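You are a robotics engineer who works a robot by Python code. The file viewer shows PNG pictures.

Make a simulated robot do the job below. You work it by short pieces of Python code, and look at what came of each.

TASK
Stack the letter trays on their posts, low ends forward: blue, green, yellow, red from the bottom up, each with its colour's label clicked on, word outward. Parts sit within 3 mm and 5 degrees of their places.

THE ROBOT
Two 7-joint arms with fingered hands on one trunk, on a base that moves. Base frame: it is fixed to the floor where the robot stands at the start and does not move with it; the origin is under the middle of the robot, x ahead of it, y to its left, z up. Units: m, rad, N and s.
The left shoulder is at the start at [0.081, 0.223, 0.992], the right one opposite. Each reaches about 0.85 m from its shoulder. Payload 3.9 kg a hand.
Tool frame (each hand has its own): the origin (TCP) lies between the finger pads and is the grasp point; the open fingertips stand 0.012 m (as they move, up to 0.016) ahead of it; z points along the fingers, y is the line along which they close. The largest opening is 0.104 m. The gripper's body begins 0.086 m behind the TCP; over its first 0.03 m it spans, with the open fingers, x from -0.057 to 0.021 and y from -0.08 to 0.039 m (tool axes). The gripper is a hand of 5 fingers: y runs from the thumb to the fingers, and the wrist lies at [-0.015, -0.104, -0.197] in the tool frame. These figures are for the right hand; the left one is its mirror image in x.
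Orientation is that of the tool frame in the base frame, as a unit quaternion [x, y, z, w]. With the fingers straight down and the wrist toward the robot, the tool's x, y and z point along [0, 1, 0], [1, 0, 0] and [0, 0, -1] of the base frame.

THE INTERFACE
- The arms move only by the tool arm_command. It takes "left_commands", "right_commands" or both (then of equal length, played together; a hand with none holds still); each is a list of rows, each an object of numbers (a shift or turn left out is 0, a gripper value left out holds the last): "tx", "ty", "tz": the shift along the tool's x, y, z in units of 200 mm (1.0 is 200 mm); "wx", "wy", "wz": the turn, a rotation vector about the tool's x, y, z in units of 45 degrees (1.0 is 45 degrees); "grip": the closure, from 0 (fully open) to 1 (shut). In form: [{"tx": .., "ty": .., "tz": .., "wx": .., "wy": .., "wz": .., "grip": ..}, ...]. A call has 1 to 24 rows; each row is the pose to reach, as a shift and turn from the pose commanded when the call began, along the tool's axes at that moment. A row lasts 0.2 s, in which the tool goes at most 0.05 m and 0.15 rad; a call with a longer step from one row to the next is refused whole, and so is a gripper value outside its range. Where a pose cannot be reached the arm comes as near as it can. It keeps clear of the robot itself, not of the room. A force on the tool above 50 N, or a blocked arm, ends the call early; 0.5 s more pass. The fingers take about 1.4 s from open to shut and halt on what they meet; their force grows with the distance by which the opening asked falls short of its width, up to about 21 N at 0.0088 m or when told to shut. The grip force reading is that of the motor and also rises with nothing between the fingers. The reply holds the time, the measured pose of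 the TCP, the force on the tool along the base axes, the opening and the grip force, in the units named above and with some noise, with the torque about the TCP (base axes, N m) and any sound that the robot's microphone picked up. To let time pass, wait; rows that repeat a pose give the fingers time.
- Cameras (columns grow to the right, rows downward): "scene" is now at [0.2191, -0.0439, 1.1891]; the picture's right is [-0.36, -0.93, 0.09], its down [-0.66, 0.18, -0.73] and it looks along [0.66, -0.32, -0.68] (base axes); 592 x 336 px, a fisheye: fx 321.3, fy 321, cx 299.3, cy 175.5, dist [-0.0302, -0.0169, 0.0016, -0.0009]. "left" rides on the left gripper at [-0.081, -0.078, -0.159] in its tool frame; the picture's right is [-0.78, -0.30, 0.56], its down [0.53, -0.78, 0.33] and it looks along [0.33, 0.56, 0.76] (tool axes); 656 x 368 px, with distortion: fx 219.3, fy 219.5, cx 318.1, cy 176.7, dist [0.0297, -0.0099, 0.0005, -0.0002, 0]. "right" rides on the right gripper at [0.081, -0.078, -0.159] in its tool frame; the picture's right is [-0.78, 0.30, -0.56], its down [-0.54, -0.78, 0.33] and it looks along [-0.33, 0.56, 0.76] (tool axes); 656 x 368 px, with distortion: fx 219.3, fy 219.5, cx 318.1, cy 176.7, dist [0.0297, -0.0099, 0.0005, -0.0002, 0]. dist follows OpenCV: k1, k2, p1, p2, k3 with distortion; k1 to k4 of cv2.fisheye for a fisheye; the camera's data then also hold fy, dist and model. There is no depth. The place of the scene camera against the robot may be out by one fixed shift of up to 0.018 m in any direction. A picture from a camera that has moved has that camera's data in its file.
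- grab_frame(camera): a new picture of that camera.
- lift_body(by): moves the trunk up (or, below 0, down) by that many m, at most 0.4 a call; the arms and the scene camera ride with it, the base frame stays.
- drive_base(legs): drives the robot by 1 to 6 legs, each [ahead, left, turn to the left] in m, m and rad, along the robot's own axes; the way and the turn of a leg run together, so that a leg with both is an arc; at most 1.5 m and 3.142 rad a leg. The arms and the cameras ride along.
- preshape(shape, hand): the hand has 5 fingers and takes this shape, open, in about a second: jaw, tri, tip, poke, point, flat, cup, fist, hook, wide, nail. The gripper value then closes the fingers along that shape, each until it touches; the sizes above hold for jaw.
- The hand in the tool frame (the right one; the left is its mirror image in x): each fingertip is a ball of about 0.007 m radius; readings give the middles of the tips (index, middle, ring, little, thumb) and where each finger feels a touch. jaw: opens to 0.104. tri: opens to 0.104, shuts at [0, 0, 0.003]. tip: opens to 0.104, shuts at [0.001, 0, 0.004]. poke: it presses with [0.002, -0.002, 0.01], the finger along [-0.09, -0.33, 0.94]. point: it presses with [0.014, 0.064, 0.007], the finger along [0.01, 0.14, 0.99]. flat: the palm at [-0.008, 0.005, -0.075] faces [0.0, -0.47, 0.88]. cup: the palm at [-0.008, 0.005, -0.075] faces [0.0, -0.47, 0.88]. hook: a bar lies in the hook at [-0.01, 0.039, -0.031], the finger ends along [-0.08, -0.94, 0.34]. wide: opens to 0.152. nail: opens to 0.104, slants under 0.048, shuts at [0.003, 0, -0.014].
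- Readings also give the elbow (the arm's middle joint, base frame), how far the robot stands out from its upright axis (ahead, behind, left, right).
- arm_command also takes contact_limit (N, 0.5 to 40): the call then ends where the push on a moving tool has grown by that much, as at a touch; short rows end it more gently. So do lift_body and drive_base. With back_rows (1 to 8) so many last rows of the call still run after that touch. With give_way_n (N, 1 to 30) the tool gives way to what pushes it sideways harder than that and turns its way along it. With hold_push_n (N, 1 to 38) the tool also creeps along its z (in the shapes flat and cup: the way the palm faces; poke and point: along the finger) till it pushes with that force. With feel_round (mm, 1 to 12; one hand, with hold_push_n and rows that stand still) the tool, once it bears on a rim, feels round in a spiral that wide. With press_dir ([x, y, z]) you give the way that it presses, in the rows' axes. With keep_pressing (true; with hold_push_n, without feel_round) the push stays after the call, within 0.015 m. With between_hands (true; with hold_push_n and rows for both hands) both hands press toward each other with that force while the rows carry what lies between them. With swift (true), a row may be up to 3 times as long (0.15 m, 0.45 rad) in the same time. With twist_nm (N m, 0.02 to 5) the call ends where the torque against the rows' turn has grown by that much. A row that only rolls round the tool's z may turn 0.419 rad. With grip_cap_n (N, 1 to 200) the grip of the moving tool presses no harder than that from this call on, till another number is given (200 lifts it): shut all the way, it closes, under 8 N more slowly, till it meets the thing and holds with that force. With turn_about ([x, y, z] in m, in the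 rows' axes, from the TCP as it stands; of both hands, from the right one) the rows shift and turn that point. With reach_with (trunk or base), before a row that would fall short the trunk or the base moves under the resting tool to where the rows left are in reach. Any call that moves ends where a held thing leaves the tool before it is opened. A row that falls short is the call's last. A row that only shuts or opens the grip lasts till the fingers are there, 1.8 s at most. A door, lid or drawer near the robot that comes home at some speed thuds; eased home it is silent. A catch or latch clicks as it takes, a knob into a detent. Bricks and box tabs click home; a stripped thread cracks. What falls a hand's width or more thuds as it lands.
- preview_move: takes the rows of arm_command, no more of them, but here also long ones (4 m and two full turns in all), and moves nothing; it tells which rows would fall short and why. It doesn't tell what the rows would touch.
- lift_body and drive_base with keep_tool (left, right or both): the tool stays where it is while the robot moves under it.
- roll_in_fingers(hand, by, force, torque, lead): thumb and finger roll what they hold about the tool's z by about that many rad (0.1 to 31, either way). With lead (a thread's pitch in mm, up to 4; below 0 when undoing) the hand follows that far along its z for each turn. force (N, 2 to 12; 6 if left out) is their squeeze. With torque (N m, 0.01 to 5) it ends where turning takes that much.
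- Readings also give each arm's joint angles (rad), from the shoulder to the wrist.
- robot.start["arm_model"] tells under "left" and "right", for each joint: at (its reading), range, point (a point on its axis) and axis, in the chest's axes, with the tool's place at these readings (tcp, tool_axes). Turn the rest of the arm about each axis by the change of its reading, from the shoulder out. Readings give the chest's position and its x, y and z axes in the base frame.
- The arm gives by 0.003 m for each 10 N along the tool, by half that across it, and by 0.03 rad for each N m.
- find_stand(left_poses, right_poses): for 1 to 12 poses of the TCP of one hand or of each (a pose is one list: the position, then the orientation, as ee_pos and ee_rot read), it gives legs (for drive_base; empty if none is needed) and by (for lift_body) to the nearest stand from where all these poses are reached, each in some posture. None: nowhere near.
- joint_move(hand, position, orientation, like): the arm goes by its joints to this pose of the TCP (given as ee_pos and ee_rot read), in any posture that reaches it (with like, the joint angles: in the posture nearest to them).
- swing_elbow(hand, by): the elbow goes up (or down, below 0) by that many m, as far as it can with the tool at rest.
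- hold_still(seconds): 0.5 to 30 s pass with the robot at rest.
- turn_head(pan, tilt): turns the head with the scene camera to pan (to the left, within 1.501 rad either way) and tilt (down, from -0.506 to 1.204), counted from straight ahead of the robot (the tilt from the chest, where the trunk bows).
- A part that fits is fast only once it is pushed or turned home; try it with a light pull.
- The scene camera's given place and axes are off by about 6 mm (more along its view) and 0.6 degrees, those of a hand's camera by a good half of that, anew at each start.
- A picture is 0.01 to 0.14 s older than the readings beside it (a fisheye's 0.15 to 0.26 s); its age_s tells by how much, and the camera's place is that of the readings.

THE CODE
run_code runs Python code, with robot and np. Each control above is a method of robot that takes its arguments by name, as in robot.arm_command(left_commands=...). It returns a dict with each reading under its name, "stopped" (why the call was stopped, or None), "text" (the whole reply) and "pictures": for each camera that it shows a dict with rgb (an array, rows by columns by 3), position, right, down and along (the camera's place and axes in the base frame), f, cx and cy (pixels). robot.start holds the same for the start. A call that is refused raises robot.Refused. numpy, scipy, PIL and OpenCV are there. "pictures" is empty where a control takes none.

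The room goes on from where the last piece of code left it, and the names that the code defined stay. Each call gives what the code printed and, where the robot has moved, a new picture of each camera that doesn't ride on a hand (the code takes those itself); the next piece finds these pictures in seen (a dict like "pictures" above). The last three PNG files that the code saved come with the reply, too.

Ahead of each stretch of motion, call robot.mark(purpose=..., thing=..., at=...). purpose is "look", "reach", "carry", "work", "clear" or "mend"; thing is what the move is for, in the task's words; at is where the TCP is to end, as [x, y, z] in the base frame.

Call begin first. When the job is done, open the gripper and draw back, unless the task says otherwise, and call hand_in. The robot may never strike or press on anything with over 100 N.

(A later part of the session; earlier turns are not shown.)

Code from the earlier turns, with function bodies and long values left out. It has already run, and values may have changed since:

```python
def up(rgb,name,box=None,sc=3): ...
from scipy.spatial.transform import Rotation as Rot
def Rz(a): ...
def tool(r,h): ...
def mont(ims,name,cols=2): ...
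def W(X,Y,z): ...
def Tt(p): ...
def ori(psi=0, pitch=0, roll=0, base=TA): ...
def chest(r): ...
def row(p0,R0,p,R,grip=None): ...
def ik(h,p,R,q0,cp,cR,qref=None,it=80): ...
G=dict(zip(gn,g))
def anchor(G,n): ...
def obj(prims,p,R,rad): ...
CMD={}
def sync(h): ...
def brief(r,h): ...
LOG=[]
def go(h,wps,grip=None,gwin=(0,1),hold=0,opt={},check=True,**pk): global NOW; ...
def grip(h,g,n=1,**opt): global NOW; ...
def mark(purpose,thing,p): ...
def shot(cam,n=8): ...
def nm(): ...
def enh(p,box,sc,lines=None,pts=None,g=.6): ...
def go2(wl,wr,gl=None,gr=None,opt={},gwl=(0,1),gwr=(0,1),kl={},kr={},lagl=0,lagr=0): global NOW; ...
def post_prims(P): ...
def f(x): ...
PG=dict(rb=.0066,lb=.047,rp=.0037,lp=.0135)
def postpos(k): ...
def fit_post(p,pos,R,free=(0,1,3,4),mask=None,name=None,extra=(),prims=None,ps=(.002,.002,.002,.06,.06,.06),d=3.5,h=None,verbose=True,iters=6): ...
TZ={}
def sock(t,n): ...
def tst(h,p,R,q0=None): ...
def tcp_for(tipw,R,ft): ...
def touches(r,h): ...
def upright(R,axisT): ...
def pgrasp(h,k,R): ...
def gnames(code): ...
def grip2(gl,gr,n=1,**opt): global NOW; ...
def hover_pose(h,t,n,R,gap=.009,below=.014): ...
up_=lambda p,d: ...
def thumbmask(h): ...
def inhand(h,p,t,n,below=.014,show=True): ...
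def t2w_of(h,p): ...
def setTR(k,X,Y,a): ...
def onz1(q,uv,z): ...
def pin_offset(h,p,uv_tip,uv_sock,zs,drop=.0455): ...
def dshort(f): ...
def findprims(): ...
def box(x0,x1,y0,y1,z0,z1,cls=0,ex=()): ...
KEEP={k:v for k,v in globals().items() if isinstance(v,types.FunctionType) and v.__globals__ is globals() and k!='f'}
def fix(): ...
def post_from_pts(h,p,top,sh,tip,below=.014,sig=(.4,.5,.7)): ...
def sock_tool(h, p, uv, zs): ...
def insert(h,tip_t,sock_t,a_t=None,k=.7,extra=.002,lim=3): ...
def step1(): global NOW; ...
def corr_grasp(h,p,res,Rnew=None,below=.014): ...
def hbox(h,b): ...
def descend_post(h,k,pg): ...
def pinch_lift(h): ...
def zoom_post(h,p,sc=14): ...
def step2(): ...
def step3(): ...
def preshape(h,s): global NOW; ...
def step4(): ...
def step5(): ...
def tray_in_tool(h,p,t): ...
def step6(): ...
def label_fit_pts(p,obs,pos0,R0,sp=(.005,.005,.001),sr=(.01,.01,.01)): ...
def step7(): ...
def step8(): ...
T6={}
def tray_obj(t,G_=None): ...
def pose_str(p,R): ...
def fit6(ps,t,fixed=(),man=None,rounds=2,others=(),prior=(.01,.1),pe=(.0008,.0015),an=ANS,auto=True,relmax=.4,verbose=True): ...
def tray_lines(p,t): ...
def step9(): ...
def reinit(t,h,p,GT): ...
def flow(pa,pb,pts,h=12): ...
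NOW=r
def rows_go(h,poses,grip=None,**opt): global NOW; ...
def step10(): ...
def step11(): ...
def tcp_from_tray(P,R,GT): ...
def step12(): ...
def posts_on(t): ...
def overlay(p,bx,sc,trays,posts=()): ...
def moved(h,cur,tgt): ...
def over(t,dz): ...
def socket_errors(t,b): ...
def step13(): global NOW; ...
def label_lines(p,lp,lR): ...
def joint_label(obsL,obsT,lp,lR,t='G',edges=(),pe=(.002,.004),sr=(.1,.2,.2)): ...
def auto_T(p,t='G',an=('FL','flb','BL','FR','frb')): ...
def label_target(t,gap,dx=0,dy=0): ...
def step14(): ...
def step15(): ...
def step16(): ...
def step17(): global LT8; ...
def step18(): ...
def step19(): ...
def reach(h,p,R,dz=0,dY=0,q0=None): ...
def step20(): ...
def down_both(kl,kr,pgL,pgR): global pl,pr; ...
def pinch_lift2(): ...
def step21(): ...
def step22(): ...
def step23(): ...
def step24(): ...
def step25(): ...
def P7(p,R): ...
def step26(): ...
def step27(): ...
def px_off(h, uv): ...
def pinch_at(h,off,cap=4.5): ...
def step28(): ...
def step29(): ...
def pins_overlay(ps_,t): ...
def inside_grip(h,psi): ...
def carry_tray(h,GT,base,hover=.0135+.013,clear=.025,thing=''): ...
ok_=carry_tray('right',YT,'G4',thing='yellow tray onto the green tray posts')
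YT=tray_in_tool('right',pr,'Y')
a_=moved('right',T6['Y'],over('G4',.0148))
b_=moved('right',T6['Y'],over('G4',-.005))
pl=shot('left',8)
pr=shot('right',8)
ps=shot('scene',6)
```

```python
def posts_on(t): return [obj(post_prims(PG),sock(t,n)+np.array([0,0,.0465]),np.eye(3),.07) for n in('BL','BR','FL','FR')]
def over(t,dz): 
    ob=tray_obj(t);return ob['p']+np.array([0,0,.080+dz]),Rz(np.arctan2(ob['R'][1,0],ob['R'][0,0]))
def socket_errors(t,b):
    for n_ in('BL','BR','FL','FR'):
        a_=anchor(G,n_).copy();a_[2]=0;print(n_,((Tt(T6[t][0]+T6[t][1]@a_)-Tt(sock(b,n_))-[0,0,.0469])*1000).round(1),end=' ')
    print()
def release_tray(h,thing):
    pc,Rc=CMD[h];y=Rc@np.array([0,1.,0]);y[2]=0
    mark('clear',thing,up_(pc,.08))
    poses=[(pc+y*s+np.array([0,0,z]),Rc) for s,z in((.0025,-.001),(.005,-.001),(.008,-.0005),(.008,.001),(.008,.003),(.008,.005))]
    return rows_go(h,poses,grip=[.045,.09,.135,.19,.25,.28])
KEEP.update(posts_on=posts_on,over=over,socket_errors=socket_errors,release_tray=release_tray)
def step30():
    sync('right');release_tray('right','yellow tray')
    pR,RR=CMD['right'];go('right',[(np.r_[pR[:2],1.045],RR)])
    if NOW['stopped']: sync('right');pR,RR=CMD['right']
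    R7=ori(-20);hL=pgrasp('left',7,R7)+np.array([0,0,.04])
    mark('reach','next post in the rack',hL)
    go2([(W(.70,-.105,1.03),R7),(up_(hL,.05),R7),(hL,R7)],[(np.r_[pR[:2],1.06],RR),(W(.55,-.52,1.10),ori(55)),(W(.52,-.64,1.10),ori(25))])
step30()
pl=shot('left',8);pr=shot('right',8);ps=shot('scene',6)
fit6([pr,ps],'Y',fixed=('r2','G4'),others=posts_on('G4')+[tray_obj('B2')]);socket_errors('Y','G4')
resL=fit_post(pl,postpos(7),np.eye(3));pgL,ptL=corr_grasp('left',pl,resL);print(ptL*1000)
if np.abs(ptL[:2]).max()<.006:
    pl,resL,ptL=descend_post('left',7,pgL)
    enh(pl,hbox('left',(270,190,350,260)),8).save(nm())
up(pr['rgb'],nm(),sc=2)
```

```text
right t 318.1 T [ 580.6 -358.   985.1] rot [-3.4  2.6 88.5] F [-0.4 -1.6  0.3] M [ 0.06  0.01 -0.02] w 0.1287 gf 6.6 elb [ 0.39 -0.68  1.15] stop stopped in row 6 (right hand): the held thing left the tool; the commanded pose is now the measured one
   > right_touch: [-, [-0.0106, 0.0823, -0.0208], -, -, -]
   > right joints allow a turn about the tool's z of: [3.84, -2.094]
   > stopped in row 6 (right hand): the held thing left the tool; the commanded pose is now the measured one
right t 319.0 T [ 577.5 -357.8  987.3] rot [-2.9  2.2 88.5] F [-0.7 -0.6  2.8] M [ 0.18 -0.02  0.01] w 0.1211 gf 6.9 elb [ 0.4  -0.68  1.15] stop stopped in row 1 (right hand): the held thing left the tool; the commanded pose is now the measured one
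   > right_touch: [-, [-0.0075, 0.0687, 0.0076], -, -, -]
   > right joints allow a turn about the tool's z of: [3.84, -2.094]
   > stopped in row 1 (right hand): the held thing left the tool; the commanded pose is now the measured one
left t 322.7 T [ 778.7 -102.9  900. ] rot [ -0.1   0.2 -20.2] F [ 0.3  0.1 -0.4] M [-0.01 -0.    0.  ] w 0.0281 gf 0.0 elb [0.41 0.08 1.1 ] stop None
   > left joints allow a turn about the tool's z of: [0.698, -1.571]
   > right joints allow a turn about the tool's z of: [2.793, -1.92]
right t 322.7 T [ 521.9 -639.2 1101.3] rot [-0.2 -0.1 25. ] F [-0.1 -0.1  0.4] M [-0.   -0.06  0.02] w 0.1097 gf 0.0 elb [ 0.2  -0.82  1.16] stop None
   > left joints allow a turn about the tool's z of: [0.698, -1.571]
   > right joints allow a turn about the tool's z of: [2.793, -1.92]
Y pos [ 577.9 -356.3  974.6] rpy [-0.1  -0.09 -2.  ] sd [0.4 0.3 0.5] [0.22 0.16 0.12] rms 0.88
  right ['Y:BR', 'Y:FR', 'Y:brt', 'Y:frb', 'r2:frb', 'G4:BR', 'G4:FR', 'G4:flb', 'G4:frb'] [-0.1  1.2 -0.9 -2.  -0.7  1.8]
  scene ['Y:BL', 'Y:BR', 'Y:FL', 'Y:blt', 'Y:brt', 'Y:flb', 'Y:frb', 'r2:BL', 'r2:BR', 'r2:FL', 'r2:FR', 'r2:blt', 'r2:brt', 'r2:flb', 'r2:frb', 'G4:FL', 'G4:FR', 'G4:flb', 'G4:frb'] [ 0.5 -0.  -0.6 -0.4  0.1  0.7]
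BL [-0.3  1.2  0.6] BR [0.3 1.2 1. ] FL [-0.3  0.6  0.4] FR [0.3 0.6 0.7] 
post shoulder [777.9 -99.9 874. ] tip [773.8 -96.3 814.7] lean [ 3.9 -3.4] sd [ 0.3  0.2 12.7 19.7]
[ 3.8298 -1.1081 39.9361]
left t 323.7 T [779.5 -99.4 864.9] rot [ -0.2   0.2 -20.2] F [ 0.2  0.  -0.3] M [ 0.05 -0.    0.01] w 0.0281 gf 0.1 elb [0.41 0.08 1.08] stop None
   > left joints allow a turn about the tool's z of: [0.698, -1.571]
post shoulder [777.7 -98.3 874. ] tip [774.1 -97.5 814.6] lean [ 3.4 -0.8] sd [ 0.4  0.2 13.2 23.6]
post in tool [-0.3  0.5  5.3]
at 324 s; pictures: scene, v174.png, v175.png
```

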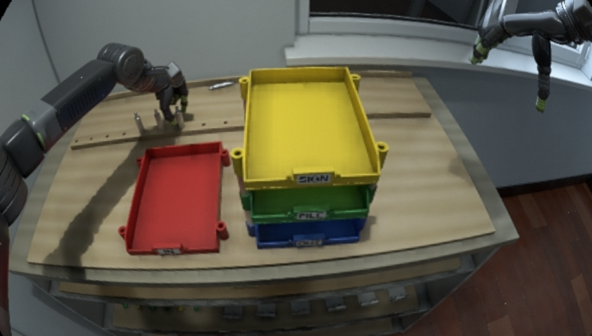

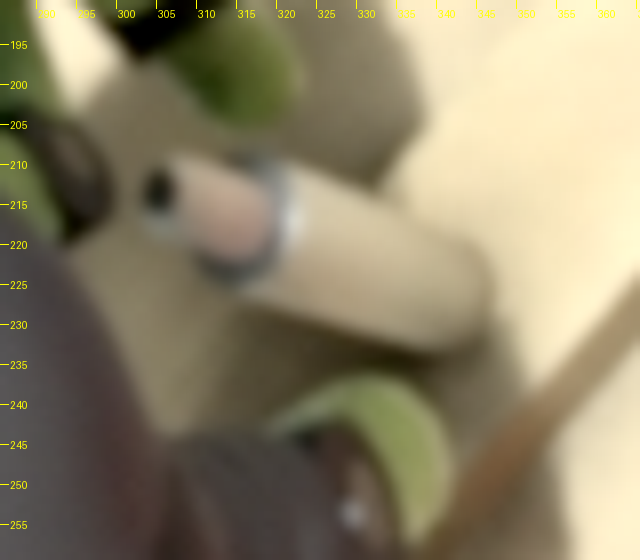

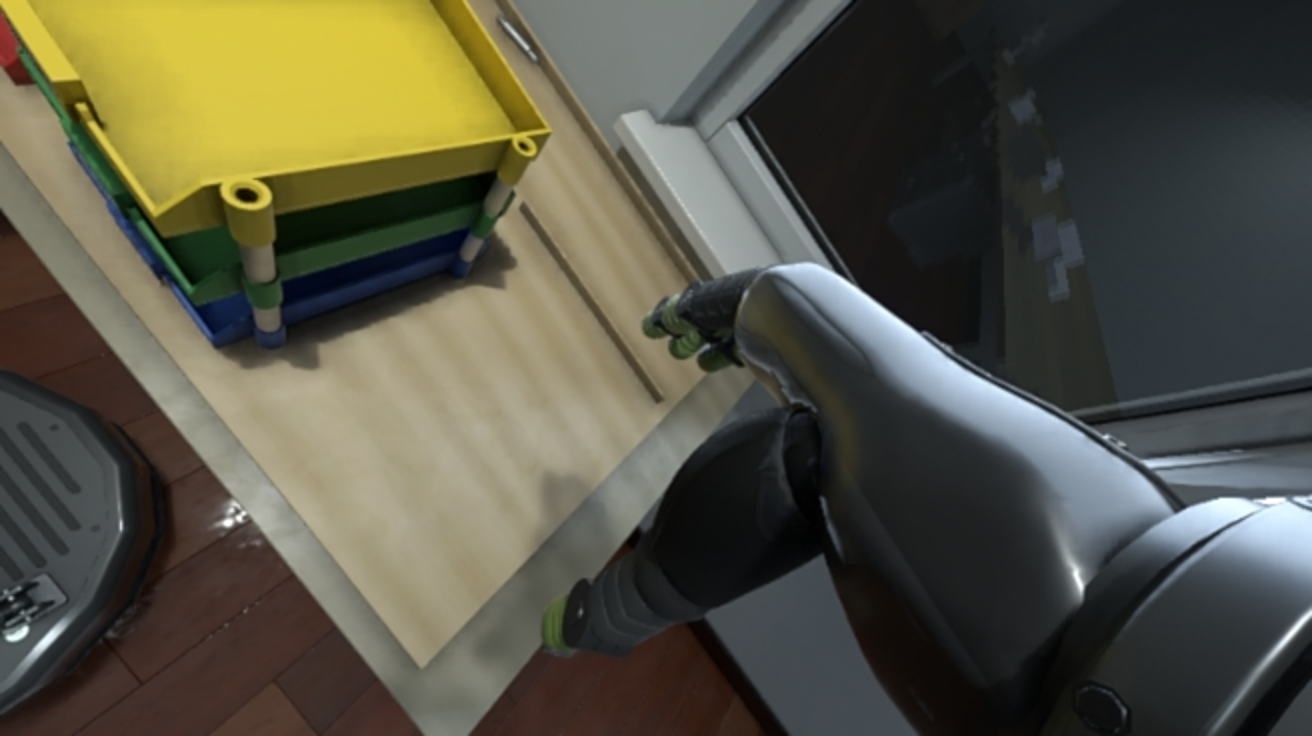

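```python
setTR('Y2',577.9,-356.5,-2.0);TZ['Y2']=.9743;ZS3=.9743+.0331
def step31():
    h='left';off=px_off(h,(315,216.7));print(off*1000)
    Rs=ori(-45);hp=hover_pose(h,'Y2','BR',Rs)
    mark('carry','post to the yellow tray',hp)
    p,R=pinch_at(h,off)
    go(h,[(up_(p,.08),R),(W(.73,-.14,1.06),ori(-25)),(W(.68,-.30,1.088),ori(-36)),(up_(hp,.02)+W(.003,.02,0),Rs),(hp,Rs)])
step31()
pl=shot('left',8);zoom_post('left',pl,13)
```

```text
[-1.6734  1.6807]
left t 324.8 T [ 781.3 -100.5  865.3] rot [ -0.1   0.2 -20.2] F [-0.5  0.7 -0.4] M [-0.05 -0.02 -0.03] w 0.0217 gf 0.0 elb [0.41 0.08 1.08] stop None
   > left joints allow a turn about the tool's z of: [0.698, -1.571]
left t 326.2 T [ 781.4 -100.5  865.4] rot [ -0.1   0.2 -20.2] F [0.4 0.1 0. ] M [-0.01 -0.02 -0.01] w 0.0064 gf 4.5 elb [0.41 0.08 1.08] stop None
   > left_mean force: [-0.01, -0.01, -0.02]
   > left_touch: [[0.0001, 0.0065, 0.0051], -, -, -, [0.0011, -0.0071, 0.0031]]
   > right_mean force: [-0.18, -0.08, 0.09]
   > left joints allow a turn about the tool's z of: [0.698, -1.571]
   tips [[-0.0012, 0.0113, 0.0051], [0.0084, -0.0034, -0.0525], [0.0257, -0.0078, -0.0598], [0.036, -0.0081, -0.0667], [-0.0006, -0.0134, 0.0033]]
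left t 327.5 T [781.9 -99.5 887.1] rot [ -0.1   0.2 -20.2] F [-0.3  0.4 -0.4] M [ 0.01  0.03 -0.02] w 0.0064 gf 4.1 elb [0.41 0.08 1.1 ] stop None
   > left_touch: [[0.002, 0.0076, 0.0039], -, -, -, [0.0004, -0.0064, 0.0034]]
   > left joints allow a turn about the tool's z of: [0.698, -1.571]
left t 331.4 T [ 658.2 -452.9 1064.5] rot [ -0.4   0.1 -45.1] F [-0.7  0.5 -1.1] M [ 0.   -0.01  0.  ] w 0.0064 gf 4.8 elb [ 0.43 -0.12  1.2 ] stop None
   > left_touch: [[0.0014, 0.0073, 0.0041], -, -, -, [0.0006, -0.0073, 0.0028]]
   > left joints allow a turn about the tool's z of: [0.524, -0.873]
at 331 s; pictures: scene, v176.png
```

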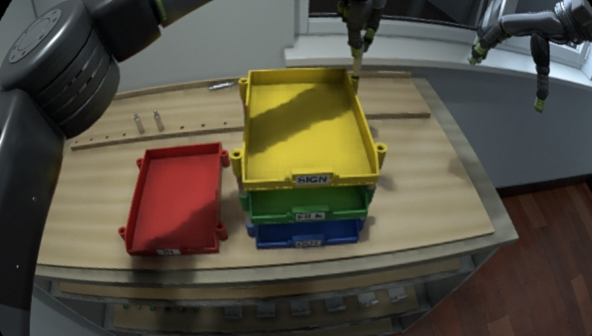

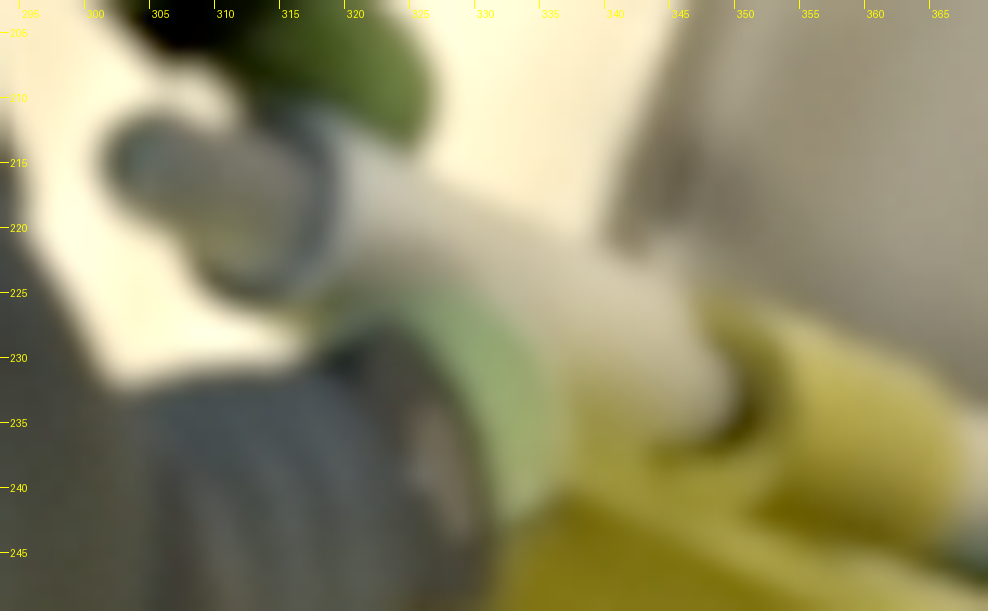

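```python
tL,aL=post_from_pts('left',pl,(303.5,214.7),(313,218.5),(347,233));sL=sock_tool('left',pl,(347.7,233.2),ZS3)
print('shift table',(Tt(tool(NOW,'left')[1]@(sL-tL))*1000).round(1))
mark('carry','post into the yellow back-right socket',up_(CMD['left'][0],-.024))
r=insert('left',tL,sL,aL,extra=.003,lim=2.5)
pl=shot('left',6);pr=shot('right',6)
mont([enh(pl,(291,195,371,255),7),enh(pr,(235,20,305,100),7)],nm(),2)
```

```text
left tool: shoulder [ 1.3 -0.1 -9.9] tip [ 2.  -2.6 49.5] lean [ 0.7 -2.5] res [-0.4 -0.6  0.7  0.1 -0.1 -0.9 -0.9  1.3 -0.6  0.2 -0.7]
shift table [ 3.1  0.7 -8.1]
left t 333.4 T [ 661.6 -451.9 1045.3] rot [ -0.8  -1.1 -45.2] F [-0.   0.1 -0.9] M [-0.02 -0.01  0.02] w 0.006 gf 2.7 elb [ 0.43 -0.11  1.19] stop stopped in row 7 (left hand): the force on the tool changed by as much as was asked; the commanded pose now lies on the row's line, as far along as the tool got
   > left_touch: [[0.0014, 0.0059, 0.0038], -, -, -, [0.0005, -0.007, 0.0035]]
   > left joints allow a turn about the tool's z of: [0.698, -1.047]
   > stopped in row 7 (left hand): the force on the tool changed by as much as was asked; the commanded pose now lies on the row's line, as far along as the tool got
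sank below socket top by 12.1 mm [[0.0014, 0.0059, 0.0038], None, None, None, [0.0005, -0.007, 0.0035]]
at 333 s; pictures: scene, v177.png
```

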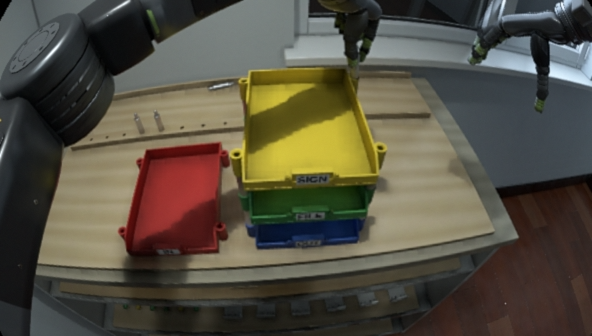

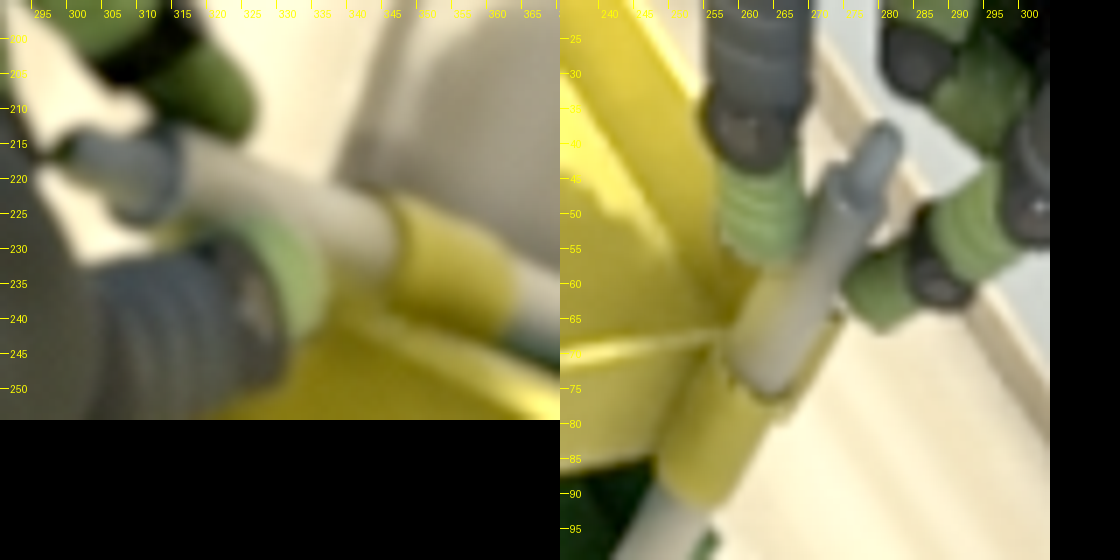

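```python
def next_post(k,psi,via,bias=(-.0008,.0008)):
    global pl
    h='left';mark('clear','post in the yellow tray',up_(CMD[h][0],.05))
    grip(h,.70,1);sync(h);p,R=CMD[h];Rk=ori(psi);hp=pgrasp(h,k,Rk)+np.array([0,0,.04])
    mark('reach','next post in the rack',hp)
    go(h,[(np.r_[p[:2],1.095],R)]+via+[(up_(hp,.05),Rk),(hp,Rk)])
    pl=shot(h,8);res=fit_post(pl,postpos(k),np.eye(3));pg,pt=corr_grasp(h,pl,res);print(pt*1000)
    if np.abs(pt[:2]).max()<.007:
        pl,res,pt=descend_post(h,k,pg+Rk@np.r_[bias,0])
        enh(pl,hbox(h,(270,190,350,260)),8).save(nm())
next_post(6,-15,[(W(.69,-.22,1.09),ori(-30)),(W(.755,-.07,1.02),ori(-17))])
```

```text
left t 335.1 T [ 661.9 -451.9 1045.4] rot [ -0.8  -1.1 -45.2] F [-0.4 -0.5 -0.2] M [-0.02 -0.    0.04] w 0.0326 gf 0.1 elb [ 0.43 -0.11  1.19] stop None
   > left_mean force: [0.13, -0.16, -0.16]
   > right_mean force: [-0.01, 0.0, -0.13]
   > left joints allow a turn about the tool's z of: [0.698, -1.047]
   tips [[0.0001, 0.0235, 0.004], [0.0075, -0.0029, -0.0472], [0.0251, -0.0068, -0.0558], [0.0354, -0.0092, -0.062], [-0.0003, -0.0222, 0.0027]]
left t 339.4 T [778.3 -47.9 900.1] rot [ -0.2  -0.3 -14.9] F [ 0.1 -0.4  0. ] M [ 0.   -0.01 -0.03] w 0.0325 gf 0.0 elb [0.39 0.1  1.1 ] stop None
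   > left joints allow a turn about the tool's z of: [0.698, -1.571]
post shoulder [778.4 -47.2 874. ] tip [776.  -44.5 814.6] lean [ 2.3 -2.6] sd [ 0.4  0.3 15.7 16.4]
[ 1.2127  0.2996 40.6114]
left t 340.5 T [780.2 -47.9 864. ] rot [ -0.2  -0.3 -14.9] F [-0.1  0.8  0.8] M [ 0.   -0.01 -0.01] w 0.0325 gf 0.0 elb [0.4  0.1  1.08] stop None
   > left joints allow a turn about the tool's z of: [0.698, -1.571]
post shoulder [778.6 -46.2 874. ] tip [774.4 -45.8 814.6] lean [ 4.  -0.3] sd [ 0.3  0.2 12.  19.8]
post in tool [ 1.1 -1.2  4.3]
at 341 s; pictures: scene, v178.png
```

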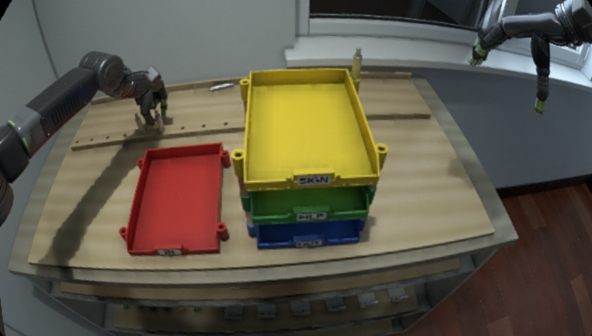

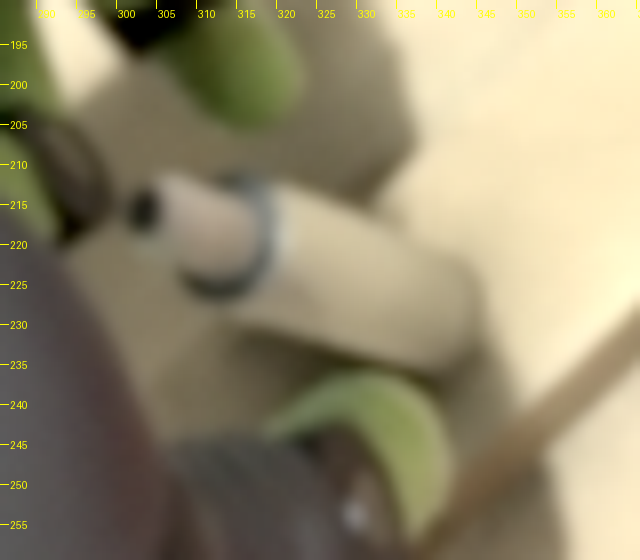

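```python
def step32():
    h='left'
    Rs=ori(-45);hp=hover_pose(h,'Y2','FR',Rs)+W(.0008,0,0)
    mark('carry','post to the yellow tray',hp)
    p,R=pinch_at(h,(0,0))
    go(h,[(up_(p,.08),R),(W(.70,-.11,1.06),ori(-22)),(W(.58,-.28,1.088),ori(-36)),(up_(hp,.02)+W(.01,.02,0),Rs),(hp,Rs)])
step32()
pl=shot('left',8);zoom_post('left',pl,13)
```

```text
left t 342.3 T [780.4 -47.6 863.8] rot [ -0.2  -0.3 -14.9] F [0.2 0.9 0.9] M [ 0.01 -0.01  0.02] w 0.0115 gf 4.4 elb [0.4  0.1  1.08] stop None
   > left_mean force: [-0.05, -0.12, 0.16]
   > left_touch: [[-0.0016, 0.0056, 0.0047], -, -, -, [0.0005, -0.0088, 0.0019]]
   > right_mean force: [0.09, -0.16, -0.34]
   > left joints allow a turn about the tool's z of: [0.698, -1.571]
   tips [[-0.0007, 0.0091, 0.0042], [0.0079, -0.0021, -0.0522], [0.0247, -0.0072, -0.0601], [0.0359, -0.008, -0.0656], [0.0003, -0.0158, 0.0031]]
left t 343.6 T [781.9 -47.8 885.5] rot [ -0.2  -0.3 -14.9] F [ 0.2 -0.1 -0.4] M [0.   0.04 0.01] w 0.0115 gf 4.5 elb [0.4 0.1 1.1] stop None
   > left_touch: [[-0.0013, 0.005, 0.0045], -, -, -, [-0.0002, -0.0089, 0.0019]]
   > left joints allow a turn about the tool's z of: [0.698, -1.571]
left t 348.1 T [ 490.1 -446.5 1065.2] rot [ -0.2  -0.1 -44.9] F [-0.8 -0.5 -0.1] M [-0.02 -0.01  0.01] w 0.0081 gf 5.1 elb [ 0.42 -0.06  1.24] stop None
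   > left_touch: [[-0.0012, 0.0059, 0.0049], -, -, -, [-0.0017, -0.0073, 0.0031]]
   > left joints allow a turn about the tool's z of: [1.92, -1.222]
at 348 s; pictures: scene, v179.png
```

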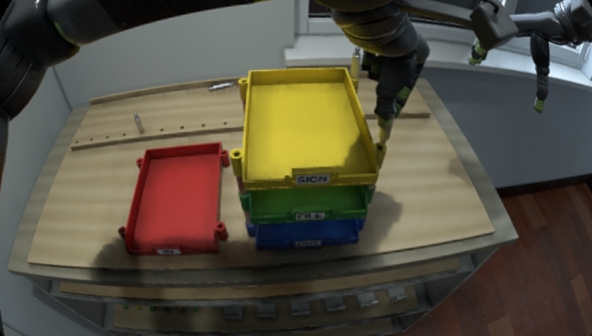

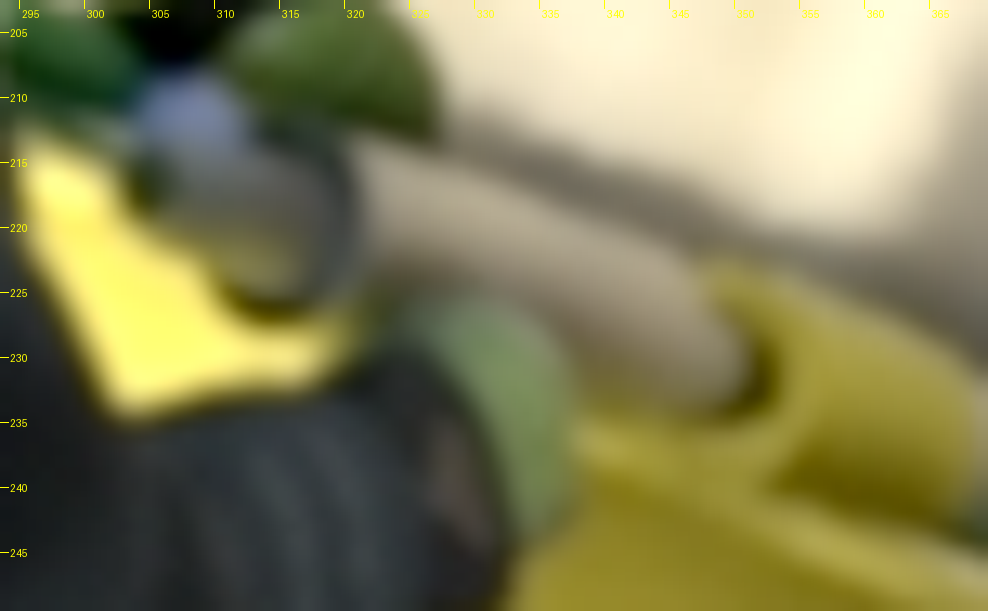

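```python
tL,aL=post_from_pts('left',pl,(304.7,216.3),(314.7,219.3),(348.3,230.7));sL=sock_tool('left',pl,(349.3,231),ZS3)
print('shift table',(Tt(tool(NOW,'left')[1]@(sL-tL))*1000).round(1))
mark('carry','post into the yellow front-right socket',up_(CMD['left'][0],-.024))
r=insert('left',tL,sL,aL,extra=.002,lim=2.5)
pl=shot('left',6);pr=shot('right',6)
mont([enh(pl,(291,195,371,255),7),enh(pr,(85,35,165,125),6)],nm(),2)
```

```text
left tool: shoulder [ -0.3  -1.6 -10.6] tip [-0.9 -1.4 48.9] lean [-0.6  0.2] res [ 0.2 -0.8  0.5 -0.2  0.4 -1.2 -2.   1.8  0.5 -0.2  0.1]
shift table [ 3.5  1.  -9. ]
left t 350.1 T [ 495.5 -445.8 1043.1] rot [  0.3  -0.1 -45. ] F [-0.8  0.3 -0.9] M [ 0.01 -0.01  0.  ] w 0.008 gf 4.4 elb [ 0.42 -0.06  1.22] stop stopped in row 7 (left hand): the force on the tool changed by as much as was asked; the commanded pose now lies on the row's line, as far along as the tool got
   > left_touch: [[-0.0014, 0.0052, 0.004], -, -, -, [-0.0012, -0.0086, 0.0031]]
   > left joints allow a turn about the tool's z of: [2.094, -1.396]
   > stopped in row 7 (left hand): the force on the tool changed by as much as was asked; the commanded pose now lies on the row's line, as far along as the tool got
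sank below socket top by 13.3 mm [[-0.0014, 0.0052, 0.004], None, None, None, [-0.0012, -0.0086, 0.0031]]
at 350 s; pictures: scene, v180.png
```

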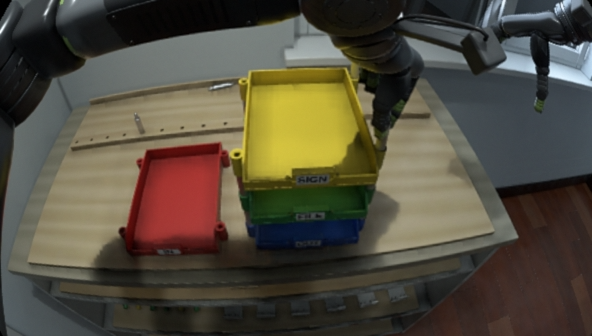

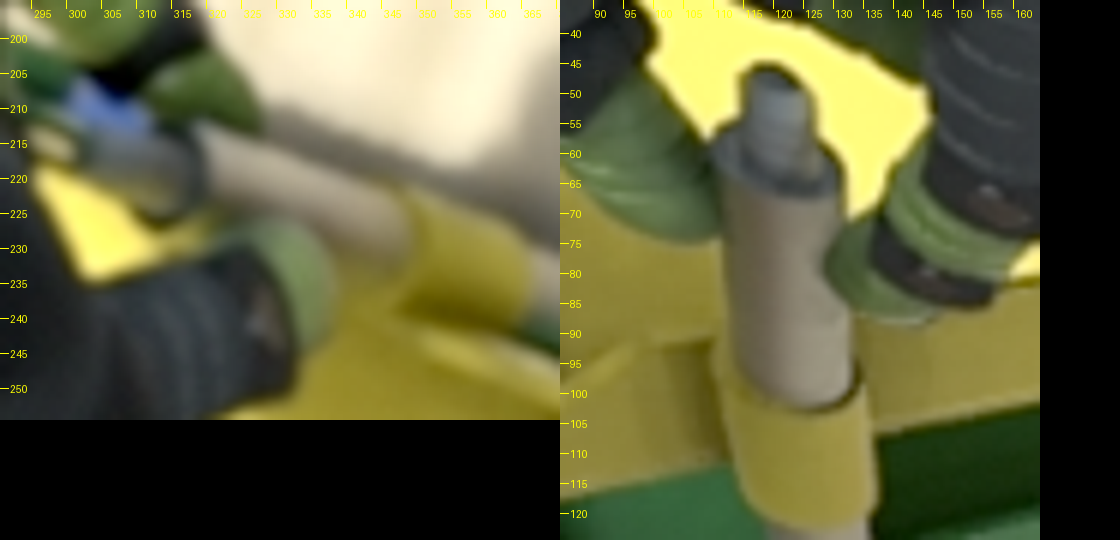

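```python
next_post(5,-10,[(W(.60,-.22,1.09),ori(-30)),(W(.745,-.03,1.02),ori(-13))],bias=(-.0005,.0003))
```

```text
left t 351.8 T [ 495.3 -445.8 1043.4] rot [  0.4  -0.3 -45.1] F [-1.2 -1.2  1.2] M [ 0.   -0.02  0.04] w 0.0288 gf 0.1 elb [ 0.42 -0.06  1.22] stop None
   > left_mean force: [0.0, 0.08, -0.17]
   > right_mean force: [-0.1, 0.03, -0.06]
   > left joints allow a turn about the tool's z of: [2.094, -1.396]
   tips [[0.0002, 0.023, 0.0049], [0.009, -0.005, -0.049], [0.025, -0.0071, -0.0548], [0.0363, -0.008, -0.0619], [-0.0004, -0.0239, 0.0034]]
left t 356.5 T [776.1   4.7 903.8] rot [-0.2  0.3 -9.5] F [0.4 0.1 0.5] M [-0.04 -0.05  0.01] w 0.0318 gf 0.1 elb [0.39 0.13 1.11] stop None
   > left joints allow a turn about the tool's z of: [0.698, -1.571]
post shoulder [778.2   4.3 874. ] tip [779.2   3.1 814.5] lean [-1.   1.2] sd [ 0.4  0.3 18.  20. ]
[-0.75    2.8297 43.9718]
left t 357.5 T [779.1   5.2 863.1] rot [-0.2  0.3 -9.7] F [-0.6 -0.1  0.4] M [ 0.02  0.04 -0.01] w 0.0318 gf 0.0 elb [0.39 0.12 1.09] stop None
   > left joints allow a turn about the tool's z of: [0.698, -1.396]
post shoulder [778.4   4.  874. ] tip [777.5   1.4 814.6] lean [0.8 2.5] sd [ 0.4  0.3 12.  12.8]
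post in tool [-0.9 -1.4  1.9]
at 357 s; pictures: scene, v181.png
```

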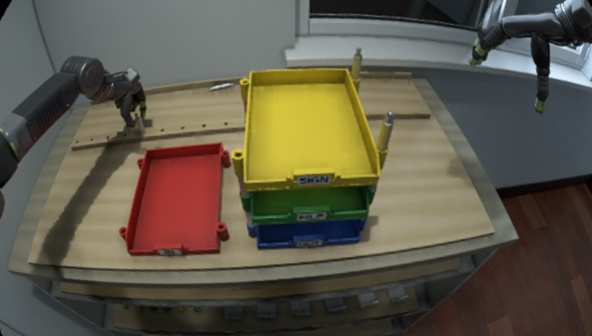

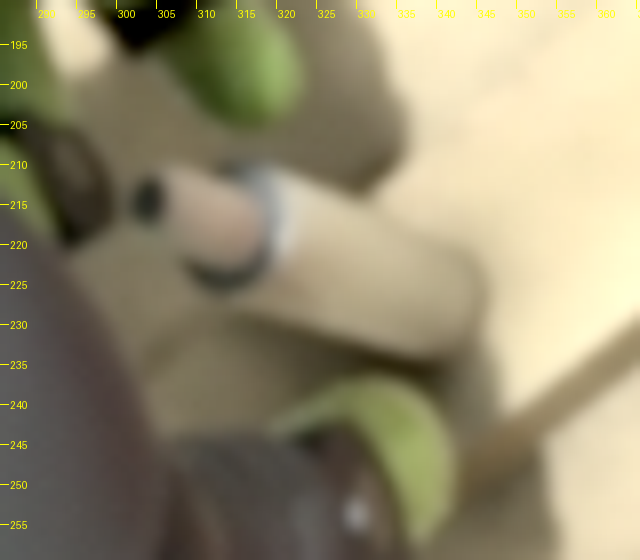

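```python
def step33():
    h='left'
    Rs=ori(-35);hp=hover_pose(h,'Y2','FL',Rs)+W(.001,-.0005,0)
    mark('carry','post to the yellow tray',hp)
    p,R=pinch_at(h,(0,0))
    go(h,[(up_(p,.07),R),(W(.68,-.06,1.03),ori(-18)),(W(.54,-.19,1.085),ori(-31)),(up_(hp,.016),Rs),(hp,Rs)])
step33()
pl=shot('left',8);zoom_post('left',pl,13)
```

```text
left t 359.2 T [778.9   5.3 863. ] rot [-0.2  0.3 -9.7] F [-0.2 -0.2 -0.6] M [ 0.01 -0.01  0.01] w 0.0096 gf 4.1 elb [0.39 0.12 1.09] stop None
   > left_mean force: [0.02, -0.05, 0.14]
   > left_touch: [[-0.0006, 0.0078, 0.0042], -, -, -, [-0.0001, -0.0055, 0.0026]]
   > right_mean force: [0.07, 0.17, 0.05]
   > left joints allow a turn about the tool's z of: [0.698, -1.396]
   tips [[-0.0014, 0.0133, 0.0043], [0.009, -0.0047, -0.0517], [0.0245, -0.0072, -0.0603], [0.0357, -0.0065, -0.0662], [0.0, -0.0116, 0.0032]]
left t 360.6 T [778.7   5.  885.4] rot [-0.2  0.3 -9.7] F [ 0.1 -0.5 -0.5] M [-0.01 -0.02  0.  ] w 0.0099 gf 4.3 elb [0.39 0.12 1.1 ] stop None
   > left_touch: [[0.001, 0.0082, 0.0034], -, -, -, [-0.0002, -0.0043, 0.0029]]
   > left joints allow a turn about the tool's z of: [0.698, -1.396]
left t 364.2 T [ 495.5 -263.4 1065.2] rot [ -0.2   0.3 -34.5] F [ 0.2 -0.1  0.7] M [ 0.02  0.   -0.01] w 0.0107 gf 4.5 elb [0.37 0.11 1.22] stop None
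   > left_touch: [[0.0005, 0.0082, 0.0036], -, -, -, [-0.0009, -0.0042, 0.0034]]
   > left joints allow a turn about the tool's z of: [3.316, -2.793]
at 364 s; pictures: scene, v182.png
```

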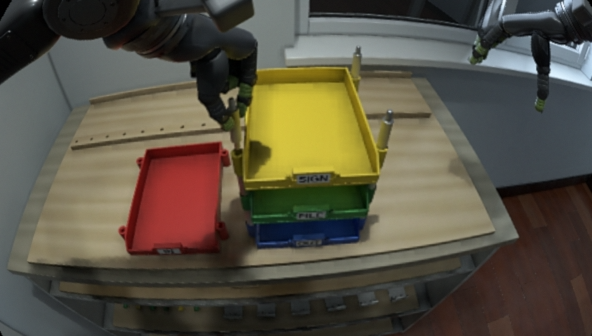

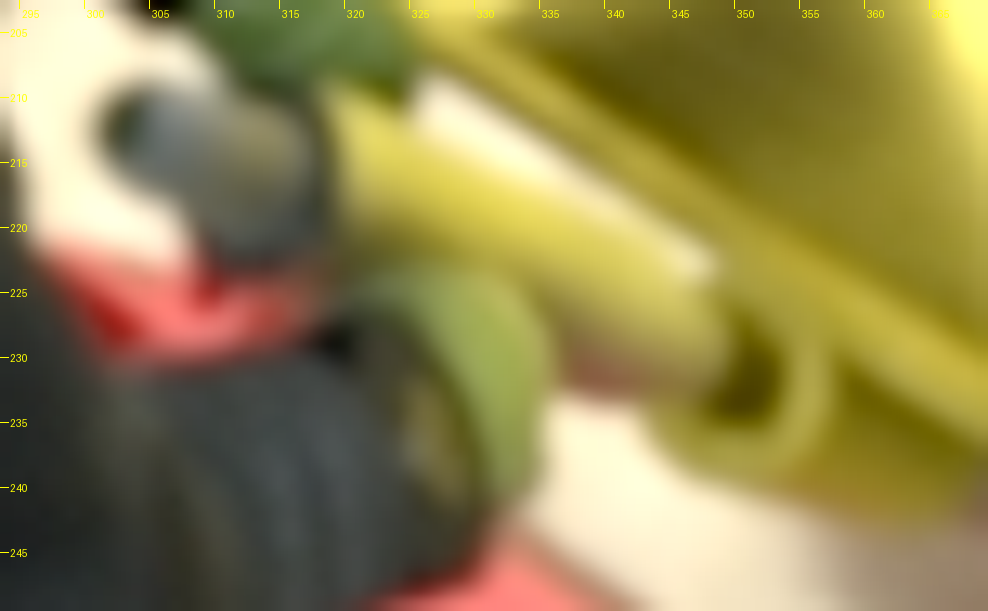

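```python
tL,aL=post_from_pts('left',pl,(302.8,212.3),(312.8,215.7),(347,229.3));sL=sock_tool('left',pl,(350.2,230.8),ZS3)
print('shift table',(Tt(tool(NOW,'left')[1]@(sL-tL))*1000).round(1))
mark('carry','post into the yellow front-left socket',up_(CMD['left'][0],-.024))
r=insert('left',tL,sL,aL,extra=.002,lim=2.5)
pl=shot('left',6);ps=shot('scene',8)
mont([enh(pl,(291,195,371,255),7),enh(ps,(205,75,265,175),6)],nm(),2)
```

```text
left tool: shoulder [  0.4   1.8 -10.6] tip [ 0.1  0.4 48.9] lean [-0.3 -1.4] res [-0.  -0.7  0.4  0.3  0.1 -0.9 -1.1  1.   0.1 -0.1 -0.4]
shift table [ 0.4  1.1 -9. ]
left t 366.5 T [ 495.6 -261.5 1043. ] rot [  0.4  -1.  -34.7] F [-0.4 -0.7  1.8] M [-0.    0.02  0.03] w 0.0108 gf 4.1 elb [0.38 0.11 1.21] stop stopped in row 7 (left hand): the force on the tool changed by as much as was asked; the commanded pose now lies on the row's line, as far along as the tool got
   > left_touch: [[-0.0005, 0.0082, 0.0035], -, -, -, [-0.0001, -0.0054, 0.0032]]
   > left joints allow a turn about the tool's z of: [3.491, -2.793]
   > stopped in row 7 (left hand): the force on the tool changed by as much as was asked; the commanded pose now lies on the row's line, as far along as the tool got
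sank below socket top by 13.3 mm [[-0.0005, 0.0082, 0.0035], None, None, None, [-0.0001, -0.0054, 0.0032]]
at 366 s; pictures: scene, v183.png
```

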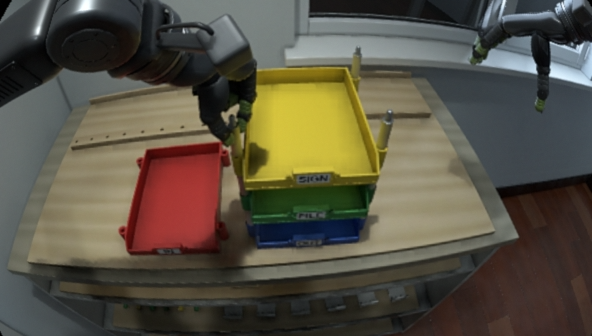

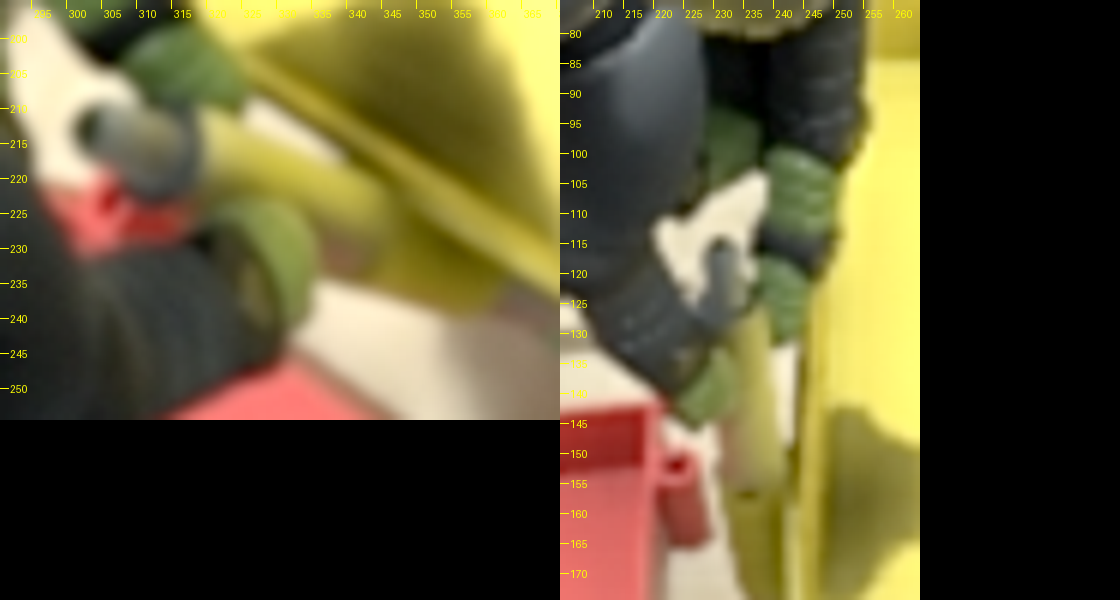

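```python
def reach2(h,p,R,dX=0,dz=0,turn=0,q0=None,ret=False):
    cp,cR=chest(NOW);b=np.r_[NOW['robot x, y, heading'][:2],0];cp=b+Rz(turn)@(cp-b)+W(dX,0,dz);cR=Rz(turn)@cR
    q,e,m,el=ik(h,p,R,q0 if q0 is not None else [1.62,.76,-1.26,.9,1.22,-1.1,.2],cp,cR)
    s='e%.3f m%.2f q%s el%s'%(e,m,np.round(q,1),Tt(el).round(2))
    return (s,q) if ret else s
PT=np.array([-.014,.064,0.0])
for dX,turn in((.045,0),(.045,-.15)):
    print('--',dX,turn)
    for psi,pit in((-15,10),(-15,18),(0,14)):
        R_=ori(psi,pit);print('point',psi,pit,reach2('left',W(.958,-.165,.823)-R_@PT,R_,dX,0,turn))
    for X_ in(.90,.88):
        for pit,rol in((8,-40),(0,-40),(8,-30)):
            R_=ori(14,pit,rol);print('pinch',X_,pit,rol,reach2('left',W(X_,-.183,.825),R_,dX,0,turn))
    for psi in(-60,-90,-110):
        for rol in(50,60):
            R_=ori(psi,0,rol);print('BL',psi,rol,Tt(R_[:,2]).round(2),reach2('left',W(.666,-.268,1.05),R_,dX,0,turn))
    print('red pick',reach2('left',W(.578,-.118,.823),ori(-90),dX,0,turn));print('red top',reach2('left',W(.578,-.35,1.10),ori(-92),dX,0,turn));print('red high',reach2('left',W(.578,-.118,1.10),ori(-90),dX,0,turn))
print(robot.start['arm_model']['left']['range'])
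```

```text
-- 0.045 0
point -15 10 e0.000 m0.40 q[ 1.4  0.2 -1.3  0.4  1.2 -0.6 -0. ] el[ 0.48 -0.03  1.03]
point -15 18 e0.000 m0.61 q[ 1.3  0.3 -1.3  0.6  1.1 -0.5  0.2] el[0.47 0.01 1.01]
point 0 14 e0.000 m0.61 q[ 1.4  0.2 -1.4  0.7  0.7 -0.7  0.8] el[ 0.47 -0.01  1.02]
pinch 0.9 8 -40 e0.000 m0.67 q[ 1.2  0.3 -1.1  0.7  0.9 -0.5  1. ] el[0.46 0.01 0.99]
pinch 0.9 0 -40 e0.000 m0.45 q[ 1.3  0.2 -1.1  0.5  1.4 -0.6  0.6] el[ 0.47 -0.02  1.01]
pinch 0.9 8 -30 e0.000 m0.63 q[ 1.3  0.2 -1.2  0.7  0.8 -0.6  1. ] el[ 0.47 -0.01  1.  ]
pinch 0.88 8 -40 e0.000 m0.73 q[ 1.2  0.3 -1.   0.9  0.8 -0.6  1.1] el[0.44 0.03 0.97]
pinch 0.88 0 -40 e0.000 m0.71 q[ 1.3  0.3 -1.1  0.7  1.2 -0.6  0.8] el[0.46 0.02 1.  ]
pinch 0.88 8 -30 e0.000 m0.70 q[ 1.3  0.3 -1.1  0.9  0.7 -0.7  1.1] el[0.46 0.02 0.99]
BL -60 50 [ 0.66  0.38 -0.64] e0.000 m0.56 q[ 1.8  0.4 -1.5  1.9  0.8 -1.4  0.2] el[0.47 0.05 1.15]
BL -60 60 [ 0.75  0.43 -0.5 ] e0.000 m0.50 q[ 1.8  0.4 -1.5  2.   0.6 -1.5  0.3] el[0.47 0.04 1.15]
BL -90 50 [ 0.77 -0.   -0.64] e0.000 m0.56 q[ 1.7  0.6 -1.4  2.   1.1 -0.9 -0.4] el[0.43 0.12 1.12]
BL -90 60 [ 0.87 -0.   -0.5 ] e0.000 m0.46 q[ 1.7  0.7 -1.4  2.1  0.8 -0.9 -0.3] el[0.43 0.13 1.11]
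BL -110 50 [ 0.72 -0.26 -0.64] e0.000 m0.70 q[ 1.5  0.7 -1.1  1.8  1.5 -0.9 -1.1] el[0.43 0.12 1.08]
BL -110 60 [ 0.81 -0.3  -0.5 ] e0.000 m0.59 q[ 1.5  0.7 -1.2  1.9  1.4 -0.7 -1.1] el[0.41 0.14 1.08]
red pick e0.000 m0.80 q[ 1.2  0.9 -1.2  1.7  1.8 -1.2 -0.9] el[0.36 0.18 1.02]
red top e0.000 m0.51 q[ 1.7  0.2 -1.1  1.4  1.8 -1.5 -0.4] el[ 0.48 -0.01  1.15]
red high e0.000 m0.32 q[ 1.7  0.8 -0.9  1.6  2.  -1.7 -0.6] el[0.41 0.15 1.12]
-- 0.045 -0.15
point -15 10 e0.000 m0.81 q[ 1.4  0.5 -1.3  0.8  1.1 -0.7  0.3] el[0.49 0.03 1.02]
point -15 18 e0.000 m0.92 q[ 1.3  0.6 -1.2  1.   0.8 -0.5  0.5] el[0.48 0.05 1.  ]
point 0 14 e0.000 m0.89 q[ 1.3  0.5 -1.3  1.   0.6 -0.8  0.9] el[0.49 0.02 1.01]
pinch 0.9 8 -40 e0.000 m0.91 q[ 1.1  0.5 -0.9  1.   0.7 -0.6  1.2] el[0.47 0.04 0.96]
pinch 0.9 0 -40 e0.000 m0.83 q[ 1.2  0.5 -1.1  0.9  1.2 -0.6  0.9] el[0.48 0.03 0.99]
pinch 0.9 8 -30 e0.000 m0.90 q[ 1.2  0.5 -1.1  1.   0.7 -0.7  1.2] el[0.48 0.03 0.98]
pinch 0.88 8 -40 e0.000 m0.95 q[ 1.   0.6 -0.9  1.1  0.7 -0.7  1.2] el[0.45 0.05 0.95]
pinch 0.88 0 -40 e0.000 m0.98 q[ 1.2  0.6 -1.1  1.   1.1 -0.6  1. ] el[0.47 0.05 0.99]
pinch 0.88 8 -30 e0.000 m0.95 q[ 1.1  0.5 -1.   1.1  0.6 -0.8  1.3] el[0.47 0.04 0.97]
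BL -60 50 [ 0.66  0.38 -0.64] e0.000 m0.44 q[ 1.8  0.6 -1.4  2.1  0.7 -1.5  0.3] el[0.5  0.05 1.15]
BL -60 60 [ 0.75  0.43 -0.5 ] e0.000 m0.38 q[ 1.8  0.6 -1.5  2.1  0.6 -1.6  0.3] el[0.5  0.04 1.15]
BL -90 50 [ 0.77 -0.   -0.64] e0.000 m0.43 q[ 1.7  0.8 -1.3  2.1  1.1 -1.  -0.3] el[0.46 0.12 1.12]
BL -90 60 [ 0.87 -0.   -0.5 ] e0.000 m0.33 q[ 1.7  0.9 -1.4  2.2  0.8 -0.9 -0.2] el[0.45 0.13 1.11]
BL -110 50 [ 0.72 -0.26 -0.64] e0.000 m0.56 q[ 1.5  0.9 -1.1  2.   1.5 -0.9 -1. ] el[0.45 0.14 1.09]
BL -110 60 [ 0.81 -0.3  -0.5 ] e0.000 m0.46 q[ 1.5  1.  -1.2  2.1  1.4 -0.7 -1. ] el[0.43 0.16 1.09]
red pick e0.000 m0.67 q[ 1.2  1.1 -1.2  1.8  1.8 -1.1 -0.9] el[0.37 0.2  1.04]
red top e0.000 m0.53 q[ 1.7  0.4 -1.1  1.6  1.8 -1.5 -0.2] el[0.51 0.   1.14]
red high e0.000 m0.35 q[ 1.7  1.  -0.9  1.7  2.1 -1.7 -0.5] el[0.42 0.16 1.12]
[[-1.15192, 2.96706], [-0.40143, 2.56563], [-2.56563, 2.56563], [0.03491, 2.51327], [-2.86234, 2.86234], [-2.00713, 2.00713], [-3.00197, 3.00197]]
at 366 s; pictures: none, as the robot has not moved
```

```python
def step34():
    global NOW
    h='left';mark('clear','post in the yellow tray',up_(CMD[h][0],.05))
    grip(h,.70,1);sync(h);p,R=CMD[h]
    mark('mend','fallen post at the back rim',W(.89,-.15,.85))
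    go(h,[(np.r_[p[:2],1.095],R),(W(.60,-.15,1.07),ori(-25,5)),(W(.78,-.13,.94),ori(-10,15))])
    preshape(h,'point')
    r=robot.drive_base(legs=[[.045,0,0]]);NOW=r;LOG.append(r);sync('left');sync('right');brief(r,'left');print(r['robot x, y, heading'],r['stopped'],r['left_fingertips'])
step34()
pl=shot('left',8);ps=shot('scene',8)
up(pl['rgb'],nm(),sc=2)
```

```text
left t 368.2 T [ 495.7 -261.4 1042.8] rot [  0.4  -1.  -34.7] F [0.1 0.3 0. ] M [-0.02  0.03 -0.01] w 0.0318 gf 0.0 elb [0.38 0.11 1.21] stop None
   > left_mean force: [0.01, 0.08, 0.3]
   > right_mean force: [-0.14, 0.16, -0.05]
   > left joints allow a turn about the tool's z of: [3.491, -2.793]
   tips [[0.0004, 0.0235, 0.004], [0.0084, -0.0038, -0.0478], [0.0252, -0.0078, -0.0558], [0.0357, -0.0085, -0.0625], [0.0003, -0.0232, 0.0026]]
left t 371.5 T [ 779.8 -127.   940.2] rot [ -1.6 -14.7 -10.2] F [-0.4 -0.8  0. ] M [ 0.01  0.01 -0.01] w 0.0318 gf 0.0 elb [0.4  0.11 1.11] stop None
   > left joints allow a turn about the tool's z of: [1.396, -1.745]
left t 373.1 T [ 779.5 -127.3  940.3] rot [ -1.6 -14.7 -10.2] F [-0.6  0.2 -0.7] M [-0.    0.01 -0.01] w 0.0002 gf 0.0 elb [0.4  0.11 1.11] stop None
[[-0.0152, 0.0666, -0.0018], [0.0105, -0.0077, -0.0523], [0.0247, -0.0099, -0.057], [0.0384, -0.01, -0.0608], [-0.0179, 0.0328, -0.0268]]
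left t 374.7 T [ 825.5 -128.7  938.3] rot [ -1.6 -14.7 -10.2] F [-0.2  0.3  1.4] M [-0.01 -0.02 -0.02] w 0.0002 gf 0.1 elb [0.44 0.11 1.11] stop None
[0.0807, -0.3014, -0.145] None [[-0.0142, 0.0631, -0.0002], [0.01, -0.007, -0.057], [0.025, -0.0099, -0.0624], [0.037, -0.01, -0.0654], [-0.0163, 0.031, -0.0268]]
at 375 s; pictures: scene, v184.png
```

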